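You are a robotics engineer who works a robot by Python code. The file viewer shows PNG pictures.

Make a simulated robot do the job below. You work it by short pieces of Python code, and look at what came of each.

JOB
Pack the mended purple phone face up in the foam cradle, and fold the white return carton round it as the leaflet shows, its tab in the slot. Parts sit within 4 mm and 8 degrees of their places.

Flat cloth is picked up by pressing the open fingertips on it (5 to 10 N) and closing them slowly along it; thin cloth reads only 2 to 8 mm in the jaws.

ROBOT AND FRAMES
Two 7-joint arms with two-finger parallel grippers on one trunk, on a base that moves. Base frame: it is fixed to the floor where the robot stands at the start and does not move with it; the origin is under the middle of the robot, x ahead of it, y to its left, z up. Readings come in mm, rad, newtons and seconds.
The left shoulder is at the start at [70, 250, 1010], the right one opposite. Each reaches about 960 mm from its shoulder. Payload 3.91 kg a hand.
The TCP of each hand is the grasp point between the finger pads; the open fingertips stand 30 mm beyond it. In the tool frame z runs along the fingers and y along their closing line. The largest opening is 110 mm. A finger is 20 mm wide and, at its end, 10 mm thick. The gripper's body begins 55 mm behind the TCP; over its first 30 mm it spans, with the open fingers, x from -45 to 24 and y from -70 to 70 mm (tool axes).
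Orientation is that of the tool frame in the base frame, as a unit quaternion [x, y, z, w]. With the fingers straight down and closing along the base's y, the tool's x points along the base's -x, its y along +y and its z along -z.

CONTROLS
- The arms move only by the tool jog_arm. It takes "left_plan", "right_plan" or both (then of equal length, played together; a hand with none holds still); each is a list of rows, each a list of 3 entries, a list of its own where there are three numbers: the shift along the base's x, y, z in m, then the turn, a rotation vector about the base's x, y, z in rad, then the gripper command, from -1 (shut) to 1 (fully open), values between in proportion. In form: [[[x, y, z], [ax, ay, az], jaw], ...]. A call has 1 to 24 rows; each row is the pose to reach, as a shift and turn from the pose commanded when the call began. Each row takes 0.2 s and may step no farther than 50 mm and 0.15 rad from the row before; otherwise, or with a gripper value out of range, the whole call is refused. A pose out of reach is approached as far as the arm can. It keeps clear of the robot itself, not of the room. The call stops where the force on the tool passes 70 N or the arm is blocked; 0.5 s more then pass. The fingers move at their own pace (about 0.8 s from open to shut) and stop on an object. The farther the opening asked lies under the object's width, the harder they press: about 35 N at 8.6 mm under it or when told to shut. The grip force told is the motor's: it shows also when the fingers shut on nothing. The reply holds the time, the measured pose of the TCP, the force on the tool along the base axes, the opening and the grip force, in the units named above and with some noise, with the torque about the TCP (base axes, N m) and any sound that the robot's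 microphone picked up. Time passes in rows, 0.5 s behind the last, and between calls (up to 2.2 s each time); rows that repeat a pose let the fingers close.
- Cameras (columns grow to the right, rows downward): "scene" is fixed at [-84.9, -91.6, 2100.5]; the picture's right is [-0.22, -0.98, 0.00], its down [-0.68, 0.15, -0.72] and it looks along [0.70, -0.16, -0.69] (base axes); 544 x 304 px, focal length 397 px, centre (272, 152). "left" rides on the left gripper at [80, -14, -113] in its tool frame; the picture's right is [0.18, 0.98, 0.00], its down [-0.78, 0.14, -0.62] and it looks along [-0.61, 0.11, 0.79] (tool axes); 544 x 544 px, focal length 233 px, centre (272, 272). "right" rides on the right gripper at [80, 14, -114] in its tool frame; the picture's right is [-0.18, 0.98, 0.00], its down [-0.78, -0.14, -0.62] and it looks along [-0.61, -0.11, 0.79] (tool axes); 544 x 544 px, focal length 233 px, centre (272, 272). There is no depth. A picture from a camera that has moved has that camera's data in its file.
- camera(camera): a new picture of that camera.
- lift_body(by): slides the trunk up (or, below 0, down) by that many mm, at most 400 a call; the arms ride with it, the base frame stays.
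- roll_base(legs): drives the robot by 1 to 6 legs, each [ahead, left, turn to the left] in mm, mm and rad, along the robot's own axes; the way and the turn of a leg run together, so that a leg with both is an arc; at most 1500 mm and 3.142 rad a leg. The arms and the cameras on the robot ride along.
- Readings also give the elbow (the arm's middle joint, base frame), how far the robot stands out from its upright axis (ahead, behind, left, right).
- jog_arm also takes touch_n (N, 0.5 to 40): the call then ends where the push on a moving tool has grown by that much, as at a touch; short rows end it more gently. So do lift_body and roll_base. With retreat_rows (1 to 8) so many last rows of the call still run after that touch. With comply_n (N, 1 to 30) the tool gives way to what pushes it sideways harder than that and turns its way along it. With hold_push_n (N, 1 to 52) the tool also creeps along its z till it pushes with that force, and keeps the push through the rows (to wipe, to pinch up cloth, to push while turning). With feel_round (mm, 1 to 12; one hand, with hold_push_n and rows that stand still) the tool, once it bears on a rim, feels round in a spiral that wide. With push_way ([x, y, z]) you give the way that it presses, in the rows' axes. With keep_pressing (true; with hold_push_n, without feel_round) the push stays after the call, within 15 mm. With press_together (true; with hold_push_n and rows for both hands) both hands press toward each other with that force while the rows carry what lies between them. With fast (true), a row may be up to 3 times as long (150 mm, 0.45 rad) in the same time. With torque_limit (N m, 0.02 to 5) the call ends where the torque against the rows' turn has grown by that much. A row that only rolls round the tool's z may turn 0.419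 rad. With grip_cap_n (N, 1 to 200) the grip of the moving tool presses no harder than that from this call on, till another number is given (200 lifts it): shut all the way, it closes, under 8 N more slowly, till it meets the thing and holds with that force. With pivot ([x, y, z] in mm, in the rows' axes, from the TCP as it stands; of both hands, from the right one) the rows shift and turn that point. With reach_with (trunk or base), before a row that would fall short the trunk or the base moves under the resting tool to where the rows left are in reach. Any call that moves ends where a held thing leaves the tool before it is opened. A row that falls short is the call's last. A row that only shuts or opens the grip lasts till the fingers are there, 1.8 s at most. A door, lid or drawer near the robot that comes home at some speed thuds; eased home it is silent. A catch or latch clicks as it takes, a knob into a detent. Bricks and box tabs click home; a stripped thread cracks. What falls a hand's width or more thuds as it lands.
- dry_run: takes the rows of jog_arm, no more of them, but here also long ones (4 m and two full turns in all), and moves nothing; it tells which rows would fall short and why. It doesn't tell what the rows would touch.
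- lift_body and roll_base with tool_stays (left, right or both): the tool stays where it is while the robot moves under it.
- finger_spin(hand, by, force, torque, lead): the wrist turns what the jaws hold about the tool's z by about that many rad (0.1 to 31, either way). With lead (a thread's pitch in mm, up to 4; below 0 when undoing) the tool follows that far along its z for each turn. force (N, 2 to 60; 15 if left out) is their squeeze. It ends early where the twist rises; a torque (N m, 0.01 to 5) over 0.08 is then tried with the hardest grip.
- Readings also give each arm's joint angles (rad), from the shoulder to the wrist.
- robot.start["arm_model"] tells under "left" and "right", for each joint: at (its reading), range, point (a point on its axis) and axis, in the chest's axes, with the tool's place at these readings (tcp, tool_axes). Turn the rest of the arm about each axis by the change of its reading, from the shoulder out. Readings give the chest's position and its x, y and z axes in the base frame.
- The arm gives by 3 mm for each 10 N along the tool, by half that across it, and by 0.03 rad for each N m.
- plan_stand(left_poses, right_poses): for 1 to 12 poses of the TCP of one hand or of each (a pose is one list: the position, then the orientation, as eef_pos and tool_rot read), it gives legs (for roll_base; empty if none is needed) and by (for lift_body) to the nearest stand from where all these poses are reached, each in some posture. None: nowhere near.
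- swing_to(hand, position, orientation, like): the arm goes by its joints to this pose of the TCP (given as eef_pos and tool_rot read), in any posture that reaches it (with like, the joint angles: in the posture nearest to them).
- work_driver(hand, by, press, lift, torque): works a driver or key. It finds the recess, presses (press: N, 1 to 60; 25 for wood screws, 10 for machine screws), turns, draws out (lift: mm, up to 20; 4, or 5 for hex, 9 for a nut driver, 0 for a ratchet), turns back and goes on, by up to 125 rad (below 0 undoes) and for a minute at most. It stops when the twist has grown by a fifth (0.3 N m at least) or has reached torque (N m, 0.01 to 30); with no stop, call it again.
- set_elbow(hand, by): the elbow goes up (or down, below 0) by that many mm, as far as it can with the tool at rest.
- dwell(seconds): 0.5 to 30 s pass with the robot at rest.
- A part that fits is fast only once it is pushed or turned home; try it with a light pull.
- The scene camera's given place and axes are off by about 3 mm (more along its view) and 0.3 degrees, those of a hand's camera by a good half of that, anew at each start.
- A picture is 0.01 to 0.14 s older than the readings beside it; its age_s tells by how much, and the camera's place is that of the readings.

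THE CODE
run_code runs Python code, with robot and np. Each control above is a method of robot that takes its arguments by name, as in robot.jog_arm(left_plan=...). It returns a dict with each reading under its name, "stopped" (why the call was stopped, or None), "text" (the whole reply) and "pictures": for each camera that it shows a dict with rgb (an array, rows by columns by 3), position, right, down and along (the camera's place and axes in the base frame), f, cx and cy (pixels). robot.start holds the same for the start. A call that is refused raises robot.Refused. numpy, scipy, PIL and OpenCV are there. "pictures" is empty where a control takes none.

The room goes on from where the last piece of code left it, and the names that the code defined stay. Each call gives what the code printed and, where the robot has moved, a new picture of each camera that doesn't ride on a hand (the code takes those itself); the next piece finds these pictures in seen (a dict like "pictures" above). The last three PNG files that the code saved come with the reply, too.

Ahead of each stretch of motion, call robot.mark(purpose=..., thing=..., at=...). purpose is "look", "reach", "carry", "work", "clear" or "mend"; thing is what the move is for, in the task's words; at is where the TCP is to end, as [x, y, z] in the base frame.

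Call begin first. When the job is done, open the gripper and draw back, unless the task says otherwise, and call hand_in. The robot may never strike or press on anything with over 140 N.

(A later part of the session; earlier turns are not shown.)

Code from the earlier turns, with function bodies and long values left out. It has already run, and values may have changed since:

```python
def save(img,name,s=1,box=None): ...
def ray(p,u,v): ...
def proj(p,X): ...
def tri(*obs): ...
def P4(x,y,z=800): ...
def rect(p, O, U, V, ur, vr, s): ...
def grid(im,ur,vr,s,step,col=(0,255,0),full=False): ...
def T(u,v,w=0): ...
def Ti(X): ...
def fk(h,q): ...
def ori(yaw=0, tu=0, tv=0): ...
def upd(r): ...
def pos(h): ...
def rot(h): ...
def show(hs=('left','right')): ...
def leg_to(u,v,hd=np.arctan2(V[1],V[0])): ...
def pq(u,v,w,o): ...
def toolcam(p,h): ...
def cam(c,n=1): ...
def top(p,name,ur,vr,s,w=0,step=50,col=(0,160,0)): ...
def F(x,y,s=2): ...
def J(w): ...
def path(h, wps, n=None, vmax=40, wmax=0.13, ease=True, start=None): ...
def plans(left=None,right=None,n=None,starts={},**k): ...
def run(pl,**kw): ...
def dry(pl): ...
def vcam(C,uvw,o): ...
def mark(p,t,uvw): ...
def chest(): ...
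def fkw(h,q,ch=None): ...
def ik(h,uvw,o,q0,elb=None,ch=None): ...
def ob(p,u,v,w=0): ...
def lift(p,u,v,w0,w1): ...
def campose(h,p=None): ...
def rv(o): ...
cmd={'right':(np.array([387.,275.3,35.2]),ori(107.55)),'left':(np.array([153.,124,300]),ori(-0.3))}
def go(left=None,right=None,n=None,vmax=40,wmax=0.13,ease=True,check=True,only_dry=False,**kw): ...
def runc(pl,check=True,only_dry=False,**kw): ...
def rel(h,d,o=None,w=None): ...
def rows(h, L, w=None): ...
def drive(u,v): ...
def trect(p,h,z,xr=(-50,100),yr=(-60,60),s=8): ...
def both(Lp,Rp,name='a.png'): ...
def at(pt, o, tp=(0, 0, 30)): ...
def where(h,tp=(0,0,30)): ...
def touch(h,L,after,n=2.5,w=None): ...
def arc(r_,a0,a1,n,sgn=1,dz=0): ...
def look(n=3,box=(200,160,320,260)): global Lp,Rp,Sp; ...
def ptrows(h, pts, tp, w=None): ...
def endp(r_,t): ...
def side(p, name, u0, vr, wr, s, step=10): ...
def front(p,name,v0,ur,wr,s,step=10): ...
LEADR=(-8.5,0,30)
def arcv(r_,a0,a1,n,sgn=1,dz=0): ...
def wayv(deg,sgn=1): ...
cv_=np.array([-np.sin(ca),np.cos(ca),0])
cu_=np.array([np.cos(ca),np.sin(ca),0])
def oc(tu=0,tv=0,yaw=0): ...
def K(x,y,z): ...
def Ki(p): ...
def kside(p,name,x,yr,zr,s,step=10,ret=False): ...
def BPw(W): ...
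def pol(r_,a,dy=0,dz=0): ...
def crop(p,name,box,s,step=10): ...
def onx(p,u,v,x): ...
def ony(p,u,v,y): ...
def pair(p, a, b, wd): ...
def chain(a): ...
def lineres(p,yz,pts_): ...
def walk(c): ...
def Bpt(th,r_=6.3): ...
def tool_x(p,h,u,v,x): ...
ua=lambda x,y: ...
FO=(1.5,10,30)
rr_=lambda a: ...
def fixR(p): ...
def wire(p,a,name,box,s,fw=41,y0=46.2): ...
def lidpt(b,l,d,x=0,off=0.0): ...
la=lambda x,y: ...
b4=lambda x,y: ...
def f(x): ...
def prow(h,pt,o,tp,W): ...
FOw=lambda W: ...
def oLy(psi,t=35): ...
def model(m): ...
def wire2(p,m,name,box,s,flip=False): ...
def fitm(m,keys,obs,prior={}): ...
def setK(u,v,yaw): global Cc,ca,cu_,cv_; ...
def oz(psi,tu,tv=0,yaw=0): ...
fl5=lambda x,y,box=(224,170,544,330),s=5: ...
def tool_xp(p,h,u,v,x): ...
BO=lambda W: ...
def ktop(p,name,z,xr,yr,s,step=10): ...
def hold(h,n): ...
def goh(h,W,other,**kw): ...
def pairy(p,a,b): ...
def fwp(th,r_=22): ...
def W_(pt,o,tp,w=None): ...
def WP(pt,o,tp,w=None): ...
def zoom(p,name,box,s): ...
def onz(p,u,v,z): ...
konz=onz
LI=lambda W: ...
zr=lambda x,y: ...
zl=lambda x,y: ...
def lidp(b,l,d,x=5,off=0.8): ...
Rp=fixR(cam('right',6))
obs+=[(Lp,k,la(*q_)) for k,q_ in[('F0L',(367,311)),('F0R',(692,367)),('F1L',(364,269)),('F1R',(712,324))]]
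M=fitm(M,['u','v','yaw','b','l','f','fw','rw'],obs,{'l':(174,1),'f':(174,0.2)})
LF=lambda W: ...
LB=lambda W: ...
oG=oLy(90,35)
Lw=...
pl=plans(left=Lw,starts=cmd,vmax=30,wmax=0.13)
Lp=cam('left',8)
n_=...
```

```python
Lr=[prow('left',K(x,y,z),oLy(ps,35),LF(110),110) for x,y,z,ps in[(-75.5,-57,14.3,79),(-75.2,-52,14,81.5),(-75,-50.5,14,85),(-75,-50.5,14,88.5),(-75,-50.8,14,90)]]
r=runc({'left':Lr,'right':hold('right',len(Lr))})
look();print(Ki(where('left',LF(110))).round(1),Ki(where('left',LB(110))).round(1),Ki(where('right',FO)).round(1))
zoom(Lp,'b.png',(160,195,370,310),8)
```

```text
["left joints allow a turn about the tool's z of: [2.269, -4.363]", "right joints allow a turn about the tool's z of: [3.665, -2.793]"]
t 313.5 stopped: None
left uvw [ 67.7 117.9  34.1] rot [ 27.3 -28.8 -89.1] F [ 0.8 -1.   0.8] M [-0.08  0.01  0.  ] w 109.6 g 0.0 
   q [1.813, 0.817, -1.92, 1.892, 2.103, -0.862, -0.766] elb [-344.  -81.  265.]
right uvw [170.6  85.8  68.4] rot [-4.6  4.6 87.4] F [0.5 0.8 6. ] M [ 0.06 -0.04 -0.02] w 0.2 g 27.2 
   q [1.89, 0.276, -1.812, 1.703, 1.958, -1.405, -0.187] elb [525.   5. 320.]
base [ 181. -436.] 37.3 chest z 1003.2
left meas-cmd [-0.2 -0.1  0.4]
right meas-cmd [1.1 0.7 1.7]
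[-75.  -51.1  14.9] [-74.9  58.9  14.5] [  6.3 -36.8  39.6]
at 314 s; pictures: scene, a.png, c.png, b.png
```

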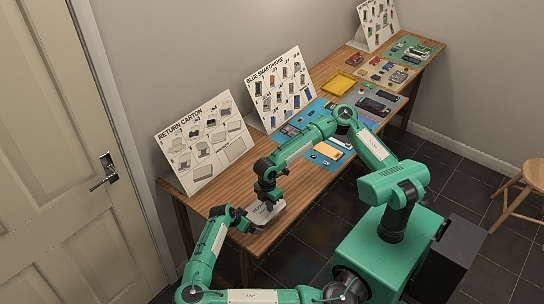

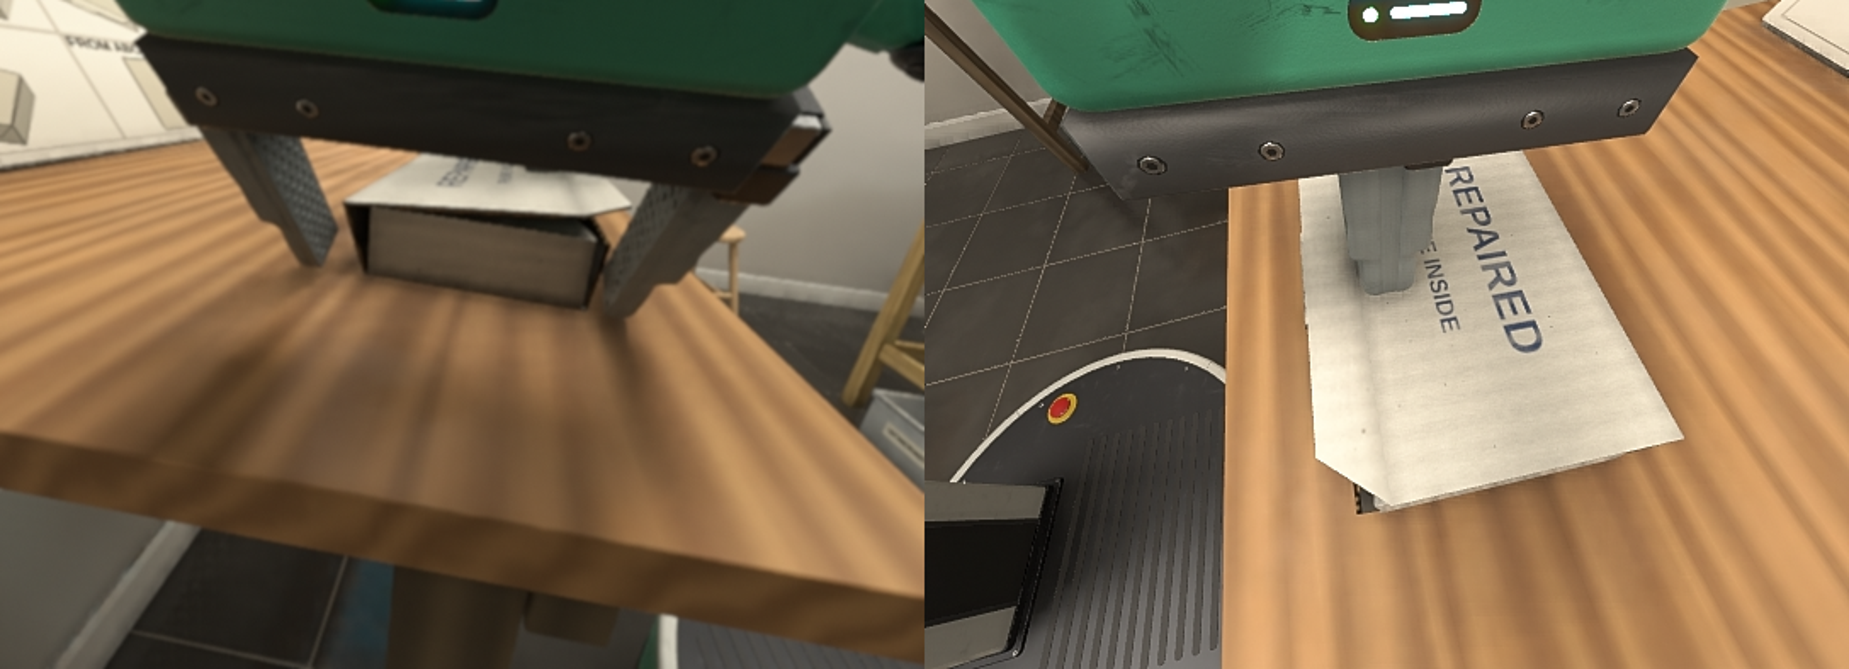

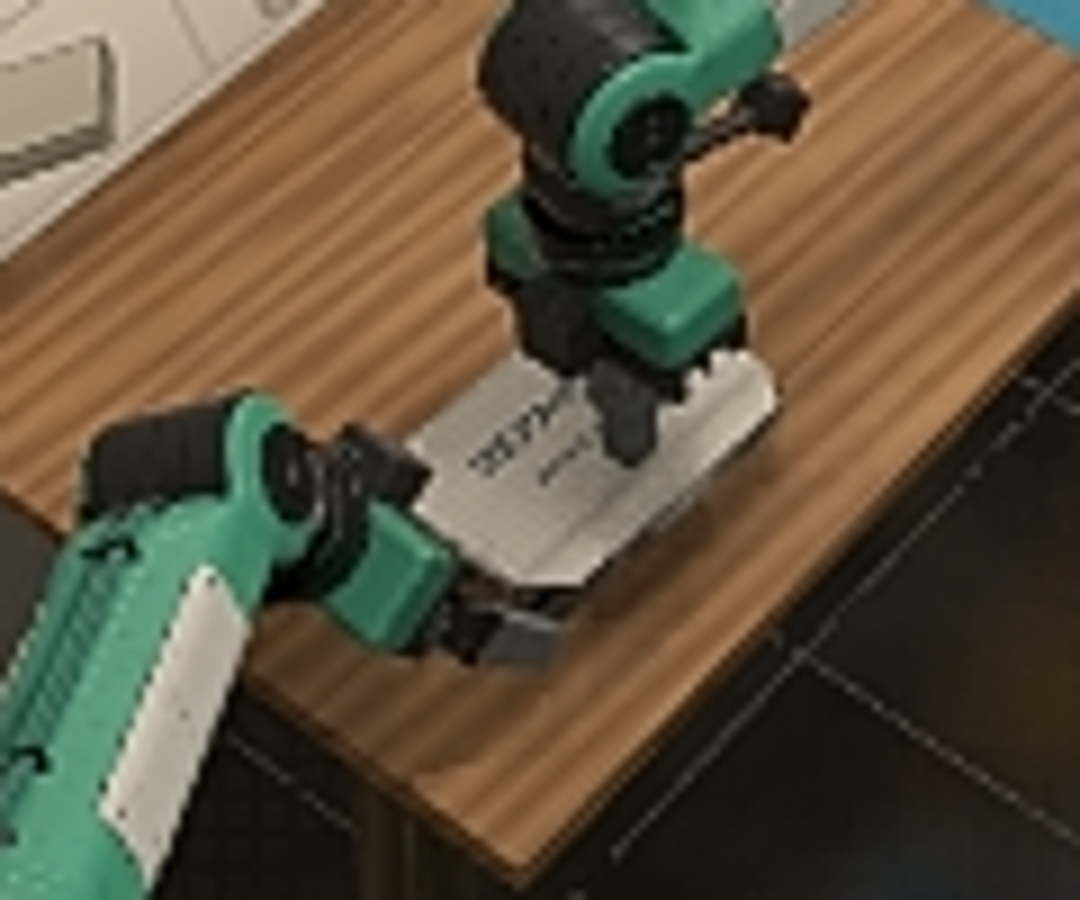

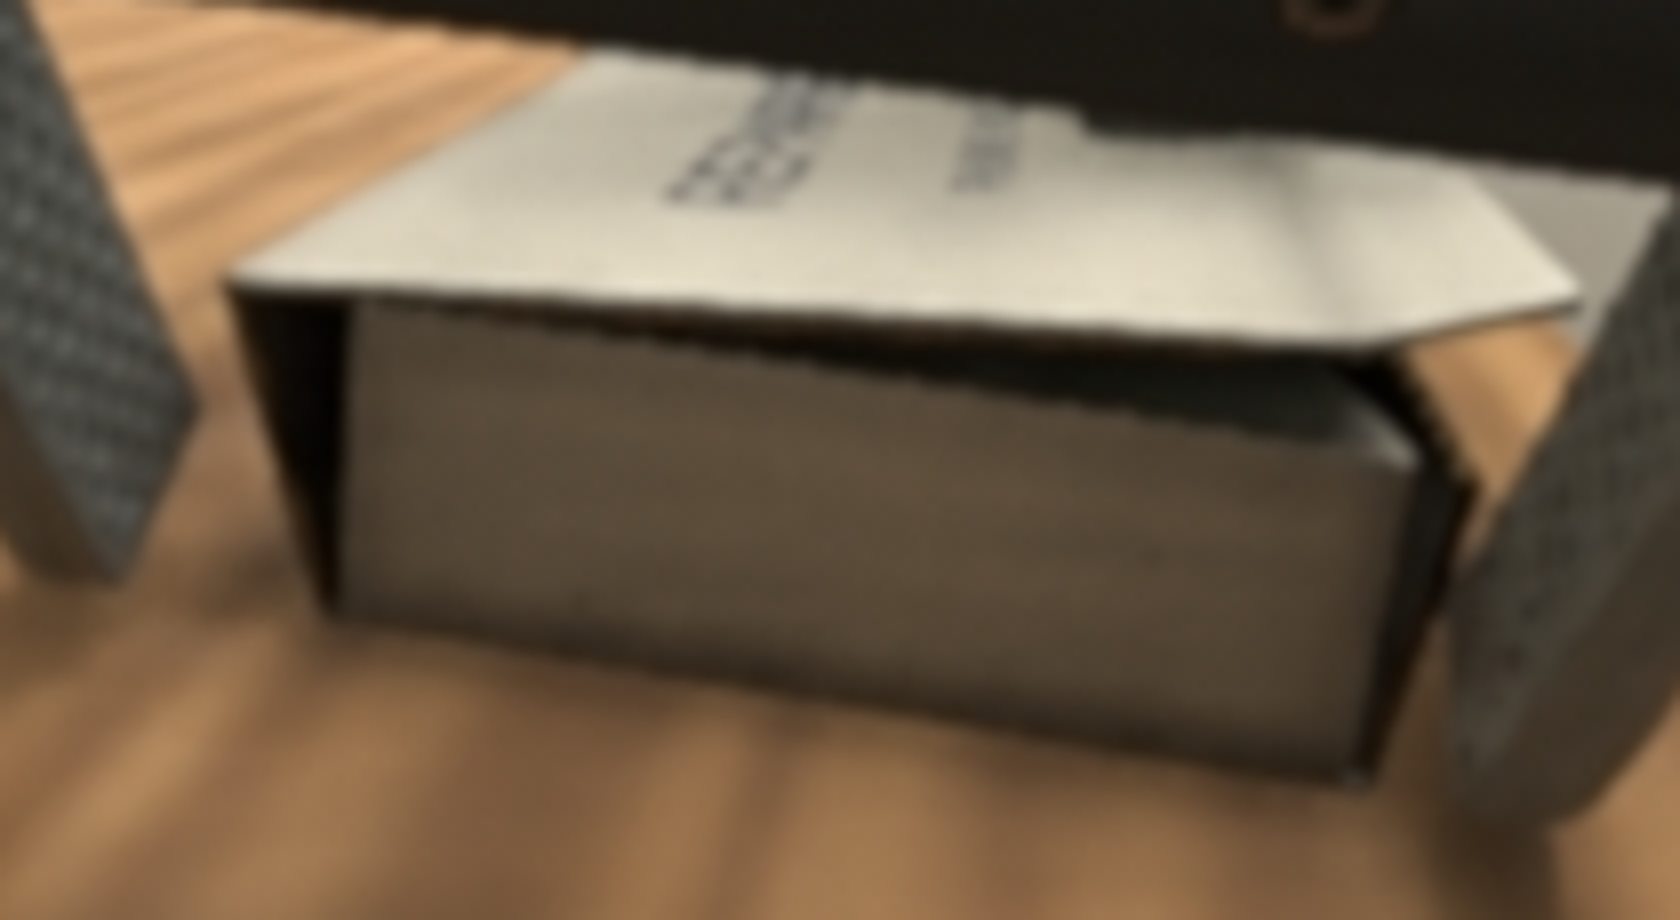

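```python
Lr=rows('left',[(tuple(cv_*dy+cu_*0.6),None,W) for dy,W in[(-1,107),(-2.2,103),(-3.4,99),(-4.4,95),(-4.4,90),(-4.4,80),(-4.4,80),(-4.4,80)]])
Rr=[prow('right',K(4,y,z),oc(tu,0,90),FO,0) for y,z,tu in[(-37.5,41,-6),(-39,42,-5),(-42,42,-4),(-45,42,-3),(-47,41,-2),(-47,39,-1),(-47,36.5,0),(-47,35,1)]]
mark('work','front and back walls of the white return carton',cmd['left'][0]-cv_*4.4)
r=runc({'left':Lr,'right':Rr},grip_cap_n=22)
look();print(Ki(where('left',LEADR)).round(1),Ki(where('right',FO)).round(1))
zoom(Lp,'b.png',(160,195,370,310),8)
```

```text
["left joints allow a turn about the tool's z of: [2.269, -4.363]", "right joints allow a turn about the tool's z of: [3.665, -2.967]"]
t 315.4 stopped: None
left uvw [ 69.1 113.9  32.5] rot [ 27.5 -28.6 -88.9] F [-1.   1.   3.1] M [0.05 0.02 0.01] w 92.5 g 19.3 
   q [1.817, 0.822, -1.922, 1.911, 2.091, -0.852, -0.75] elb [-345.  -81.  269.]
right uvw [166.7  70.8  65.4] rot [ 0.8 -1.1 87.5] F [-0.   0.8  0.7] M [ 0.04 -0.01 -0.03] w 0.2 g 26.9 
   q [1.939, 0.274, -1.845, 1.813, 1.857, -1.333, -0.075] elb [525.  -3. 338.]
base [ 181. -436.] 37.3 chest z 1003.3
left meas-cmd [ 0.8  0.2 -1.2]
right meas-cmd [-1.  -1.3  0.2]
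[-73.4   0.1  13.1] [  3.1 -48.2  35.2]
at 315 s; pictures: scene, a.png, c.png, b.png
```

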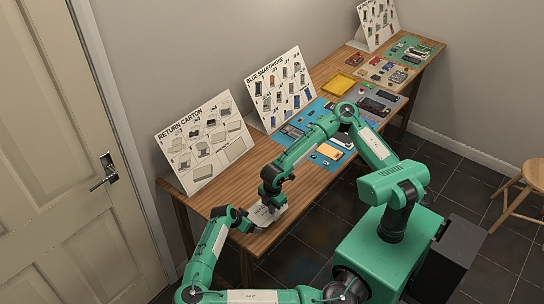

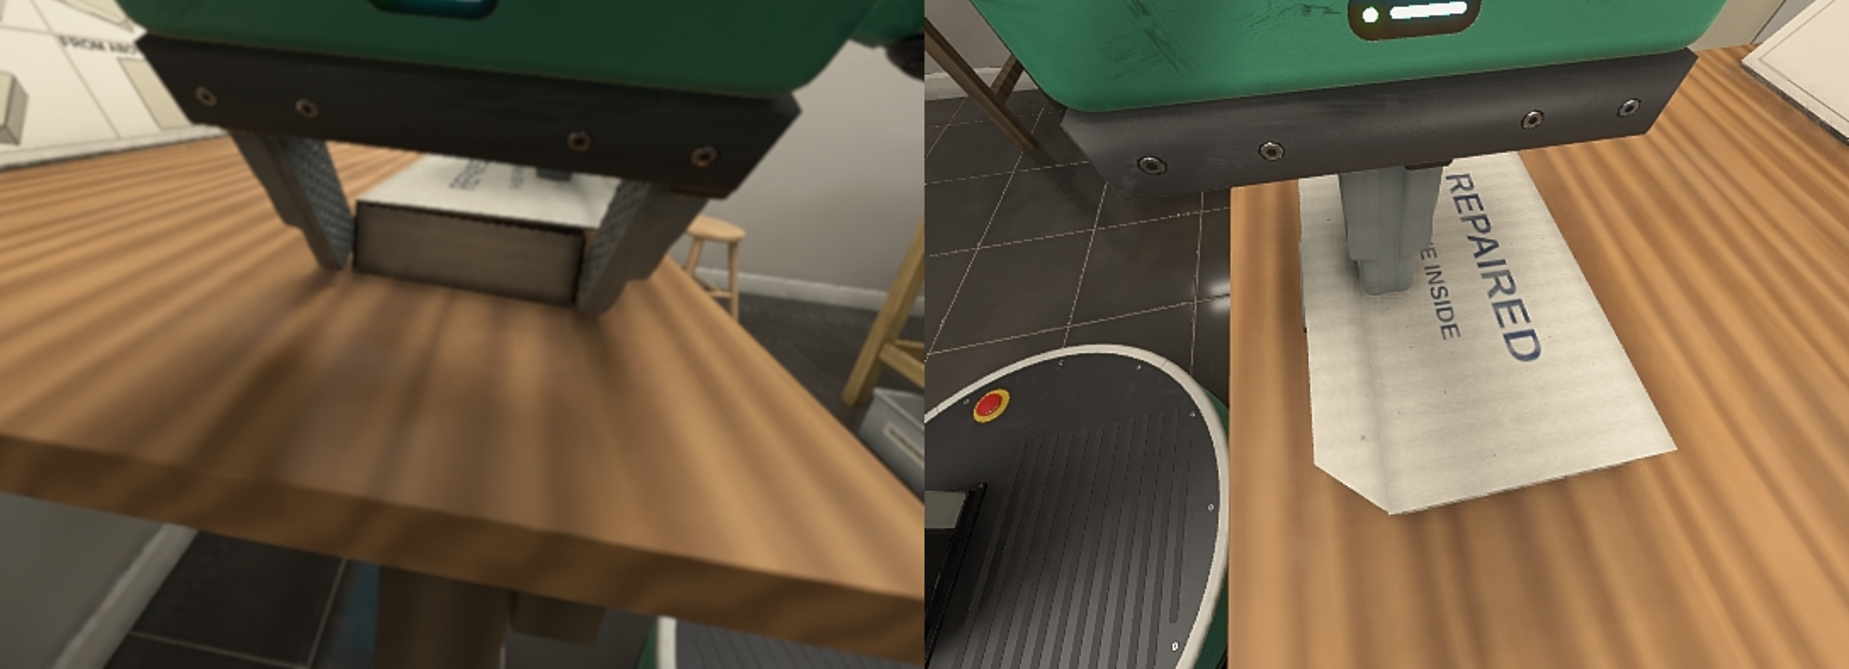

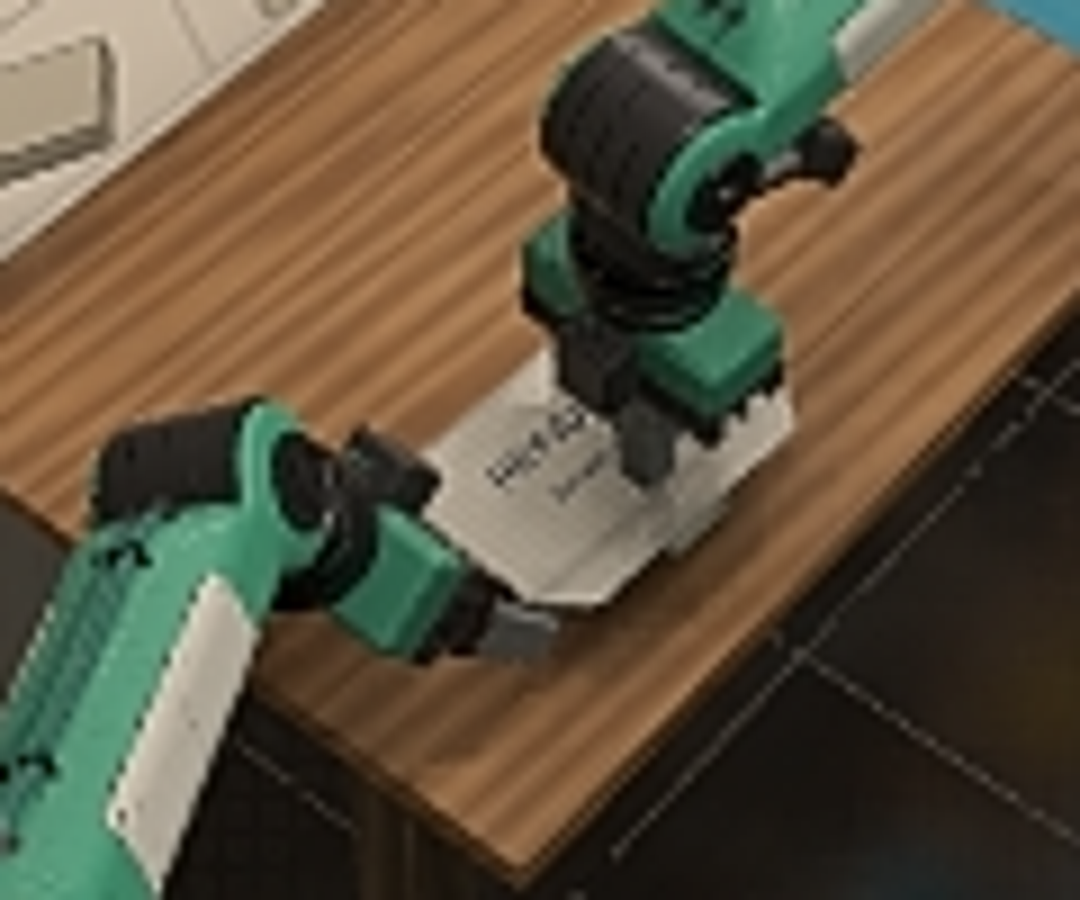

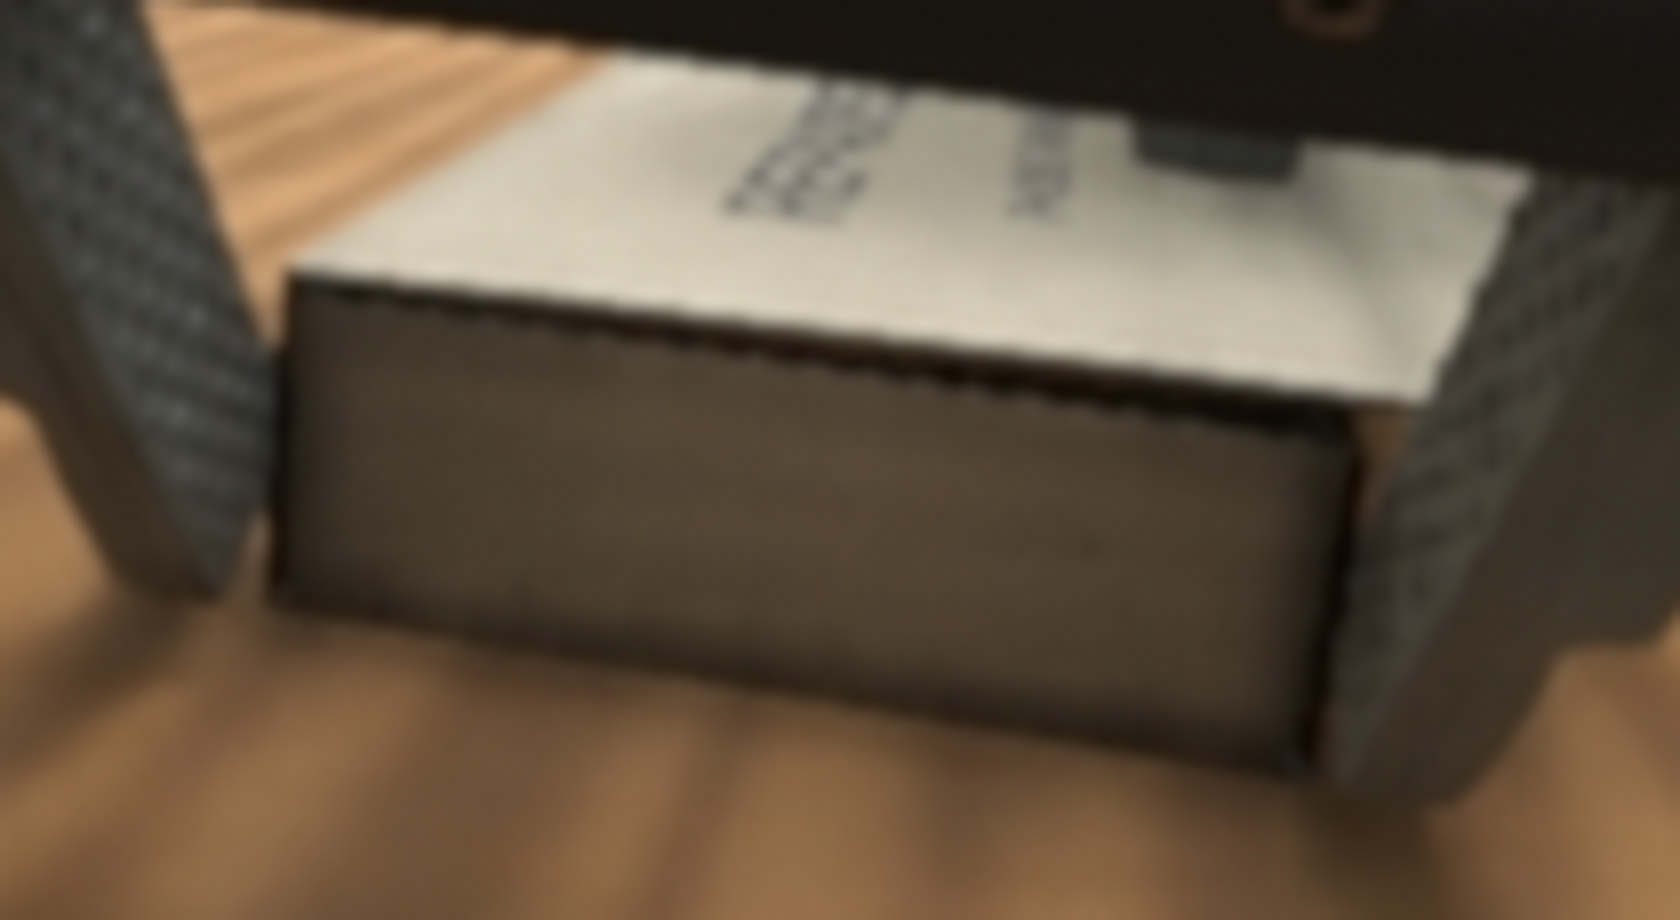

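```python
Rp=fixR(cam('right',6))
obs=[(Rp,k,ua(*q_)) for k,q_ in[('HR',(1676,449)),('CR',(1390,514)),('ER',(1314,464)),(('HR','HL'),(1518,155)),(('ER','EL'),(1298,181))]]
M=fitm(dict(M,b=91,l=178.5,f=179,fw=91),['u','v','yaw','l','f'],obs,{'l':(178.5,1),'f':(179,0.3)})
for k in('HR','CR','ER','tR'): print(k,Ki(Ti(model(M)[k])).round(1))
FI=lambda W:(1.5,W/2,30)
RP=[(-37,35.5,2.5,8),(-37,36,4,26),(-37.5,36,5,46),(-38.5,36,6,66),(-40,36,7,86),(-43,36,7,103),(-48,36,7,110),(-54,35.5,7,110),(-59,34.5,7,110),(-60.5,33.5,7,110)]
Rr=[prow('right',K(2,y,z),oc(tu,0,90),FI(W),W) for y,z,tu,W in RP]
mark('work','lid flap of the white return carton',at(K(2,-60.5,33.5),oc(7,0,90),FI(110)))
r=runc({'right':Rr,'left':hold('left',len(Rr))})
look();print(Ki(where('left',LEADR)).round(1),Ki(where('right',FI(110))).round(1),Ki(where('right',FI(-110))).round(1))
zoom(Lp,'b.png',(160,195,370,310),8)
```

```text
{'u': 167.7, 'v': 110.0, 'yaw': -3.1, 'b': 91.0, 'l': 177.8, 'f': 176.5, 't': 87.0, 'fw': 91.0, 'rw': 89.9, 'rf': 0.0, 'lw': 92.0, 'lf': 0.0} [ 1.7 -0.5 -0.7  2.1  0.1 -2.5 -0.2 -1.2 -0.7 -0.7]
HR [83.2 45.1 32.2]
CR [ 82.2 -48.8  35.8]
ER [ 67.9 -70.1  37.1]
tR [ 17.1 -70.6  27.4]
["left joints allow a turn about the tool's z of: [2.269, -4.363]", "right joints allow a turn about the tool's z of: [3.665, -2.793]"]
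t 317.9 stopped: None
right uvw [168.4  99.   70.9] rot [ 5.4 -5.8 87.4] F [-0.2  0.4  1. ] M [-0.01  0.05  0.  ] w 109.9 g 0.0 
   q [1.957, 0.262, -1.864, 1.782, 1.773, -1.312, -0.08] elb [517.  -3. 344.]
left uvw [ 69.1 113.9  32.5] rot [ 27.6 -28.7 -89. ] F [0.4 0.3 2.9] M [-0.02 -0.04 -0.01] w 92.5 g 19.2 
   q [1.827, 0.819, -1.937, 1.909, 2.101, -0.843, -0.759] elb [-346.  -84.  270.]
base [ 181. -436.] 37.3 chest z 1003.6
right meas-cmd [ 1.5 -1.1  0.9]
left meas-cmd [ 0.8  0.2 -1.2]
[-73.3   0.2  13.1] [  3.6 -61.4  34.3] [ 3.7 47.7 48. ]
at 318 s; pictures: scene, a.png, c.png, b.png
```

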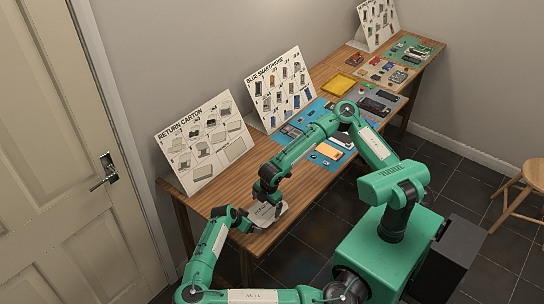

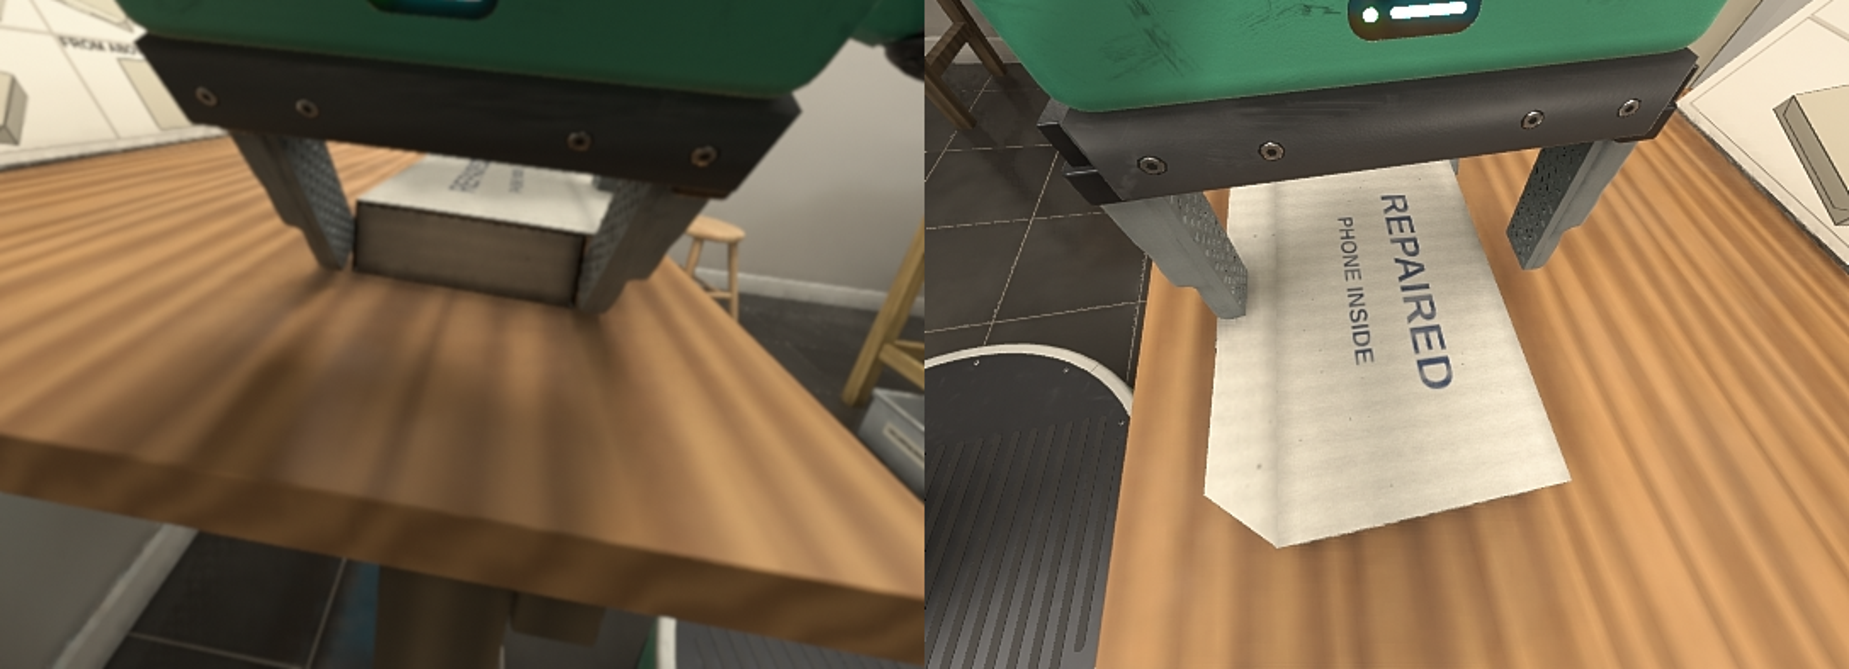

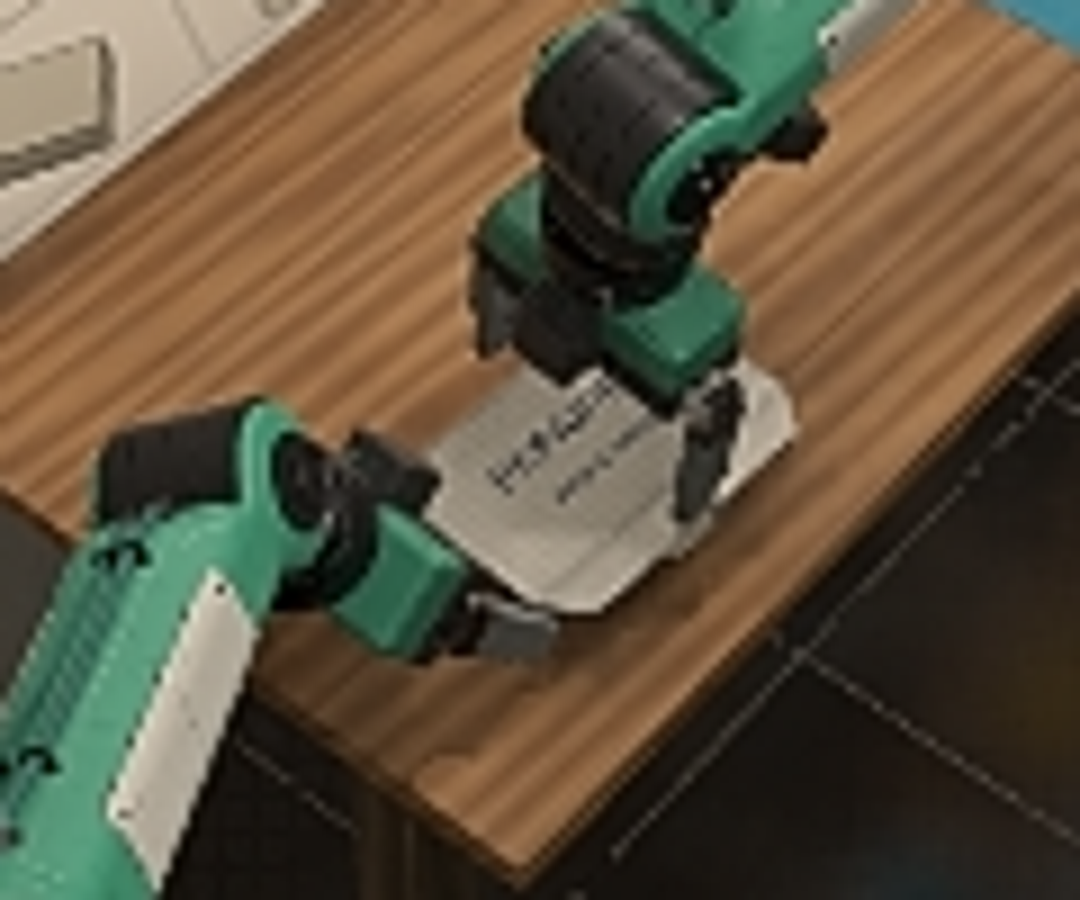

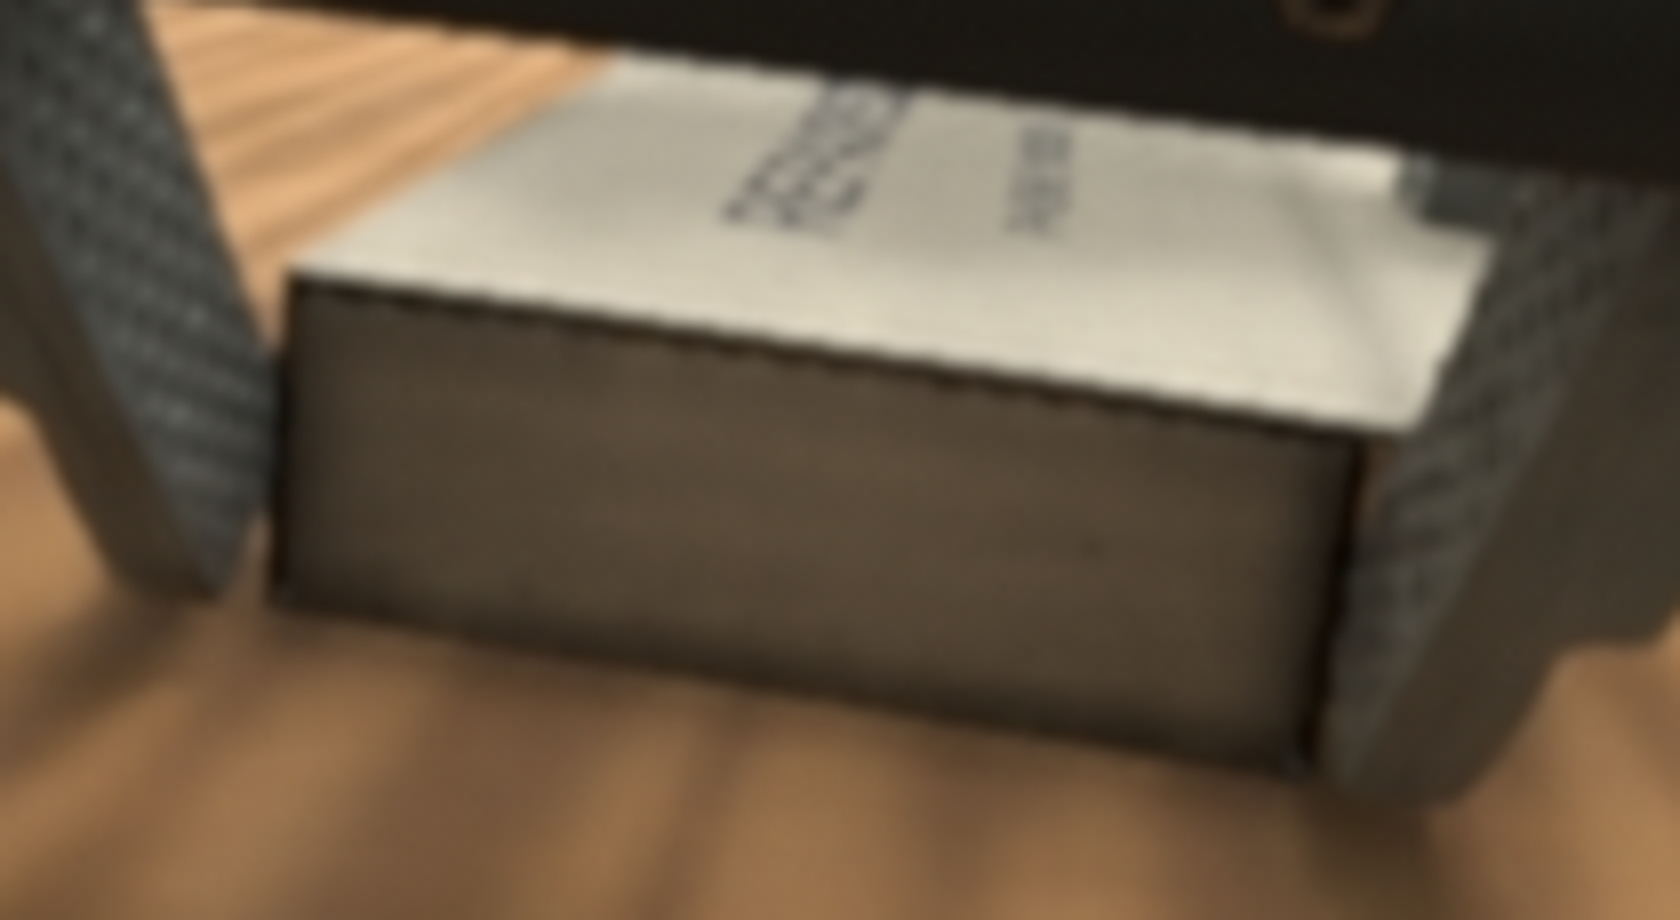

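```python
Rp=fixR(cam('right',6));ktop(Rp,'b.png',33,(-40,100),(-90,70),7)
Lp=cam('left',8)
zq=lambda x,y:(370-x/8,310-y/8)
for n_,q_ in dict(F0=(1312,778),B0=(272,605),H=(288,268),lidmid=(800,338),lid=(1350,417),Wf=(1350,440)).items(): print(n_,onx(Lp,*zq(*q_),-81).round(1))
print(onx(Rp,*ua(1277,548),82.4).round(1),konz(Rp,*ua(1277,548),33).round(1),konz(Rp,*ua(1571,481),33).round(1),konz(Rp,*ua(1205,495),33).round(1))
```

```text
F0 [-81.  -47.1  -1.3]
B0 [-81.   46.8  -1.4]
H [-81.   46.2  30.9]
lidmid [-81.    1.2  31.3]
lid [-81.  -44.1  31.4]
Wf [-81.  -44.5  29.4]
[ 82.4 -41.8 134. ] [ 83.7 -50.7  33. ] [84.4 43.9 33. ] [ 67.6 -71.1  33. ]
at 318 s; pictures: b.png
```

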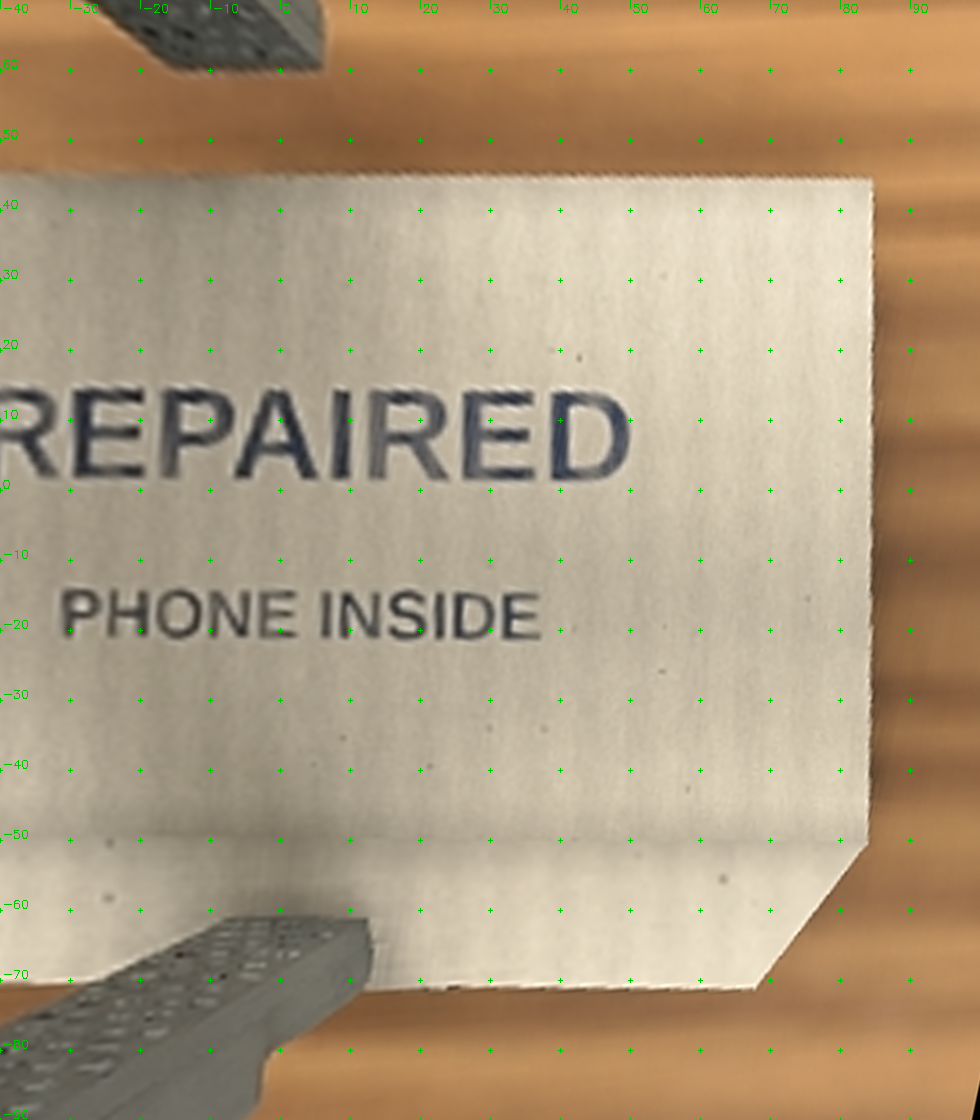

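```python
oF=lambda tu:oz(-0.45,tu,0,90)
def fpt(ph,r_,h_=0): t=np.radians(ph);return (-49.7-r_*np.cos(t)-0.75*np.sin(t),33+h_-r_*np.sin(t)+0.75*np.cos(t))
PP=[(15,13.5,7),(28,15,7),(40,16.3,7),(50,17,7),(57,17.3,5.5),(60,17.3,3.5)]
Rr=[prow('right',K(1.5,fpt(ph,r_)[0]+0.5,fpt(ph,r_)[1]-1.5),oF(tu),FI(110),110) for ph,r_,tu in PP]
mark('work','lid flap of the white return carton',at(K(1.5,*fpt(60,17.3)),oF(3.5),FI(110)))
r=runc({'right':Rr,'left':hold('left',len(Rr))})
look();print(Ki(where('left',LEADR)).round(1),Ki(where('right',FI(110))).round(1),Ki(where('right',FI(-110))).round(1),fpt(60,17.3))
Rp=fixR(cam('right',6));ktop(Rp,'c.png',33,(-40,100),(-90,70),7);zoom(Lp,'b.png',(160,195,370,310),8)
```

```text
["left joints allow a turn about the tool's z of: [2.269, -4.363]", "right joints allow a turn about the tool's z of: [3.665, -2.793]"]
t 319.3 stopped: None
right uvw [167.6 102.7  54.1] rot [ 2.  -2.3 87.1] F [ 1.1 -3.3  7.8] M [-0.49  0.04  0.04] w 109.9 g 0.0 
   q [1.908, 0.26, -1.859, 1.733, 1.815, -1.326, -0.126] elb [521.   4. 330.]
left uvw [ 69.1 113.7  32.5] rot [ 27.6 -28.8 -89.1] F [-0.3 -0.1  3.5] M [-0.03 -0.05  0.02] w 92.5 g 19.6 
   q [1.826, 0.819, -1.937, 1.909, 2.101, -0.845, -0.761] elb [-346.  -84.  270.]
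base [ 181. -436.] 37.3 chest z 1003.6
right meas-cmd [ 0.6 -1.5  3.9]
left meas-cmd [ 0.8  0.1 -1.2]
[-73.3  -0.1  13.1] [  2.1 -60.4  21.5] [ 3.1 49.4 26.8] (np.float64(-58.99951905283834), np.float64(18.39276051452921))
at 319 s; pictures: scene, a.png, c.png, b.png
```

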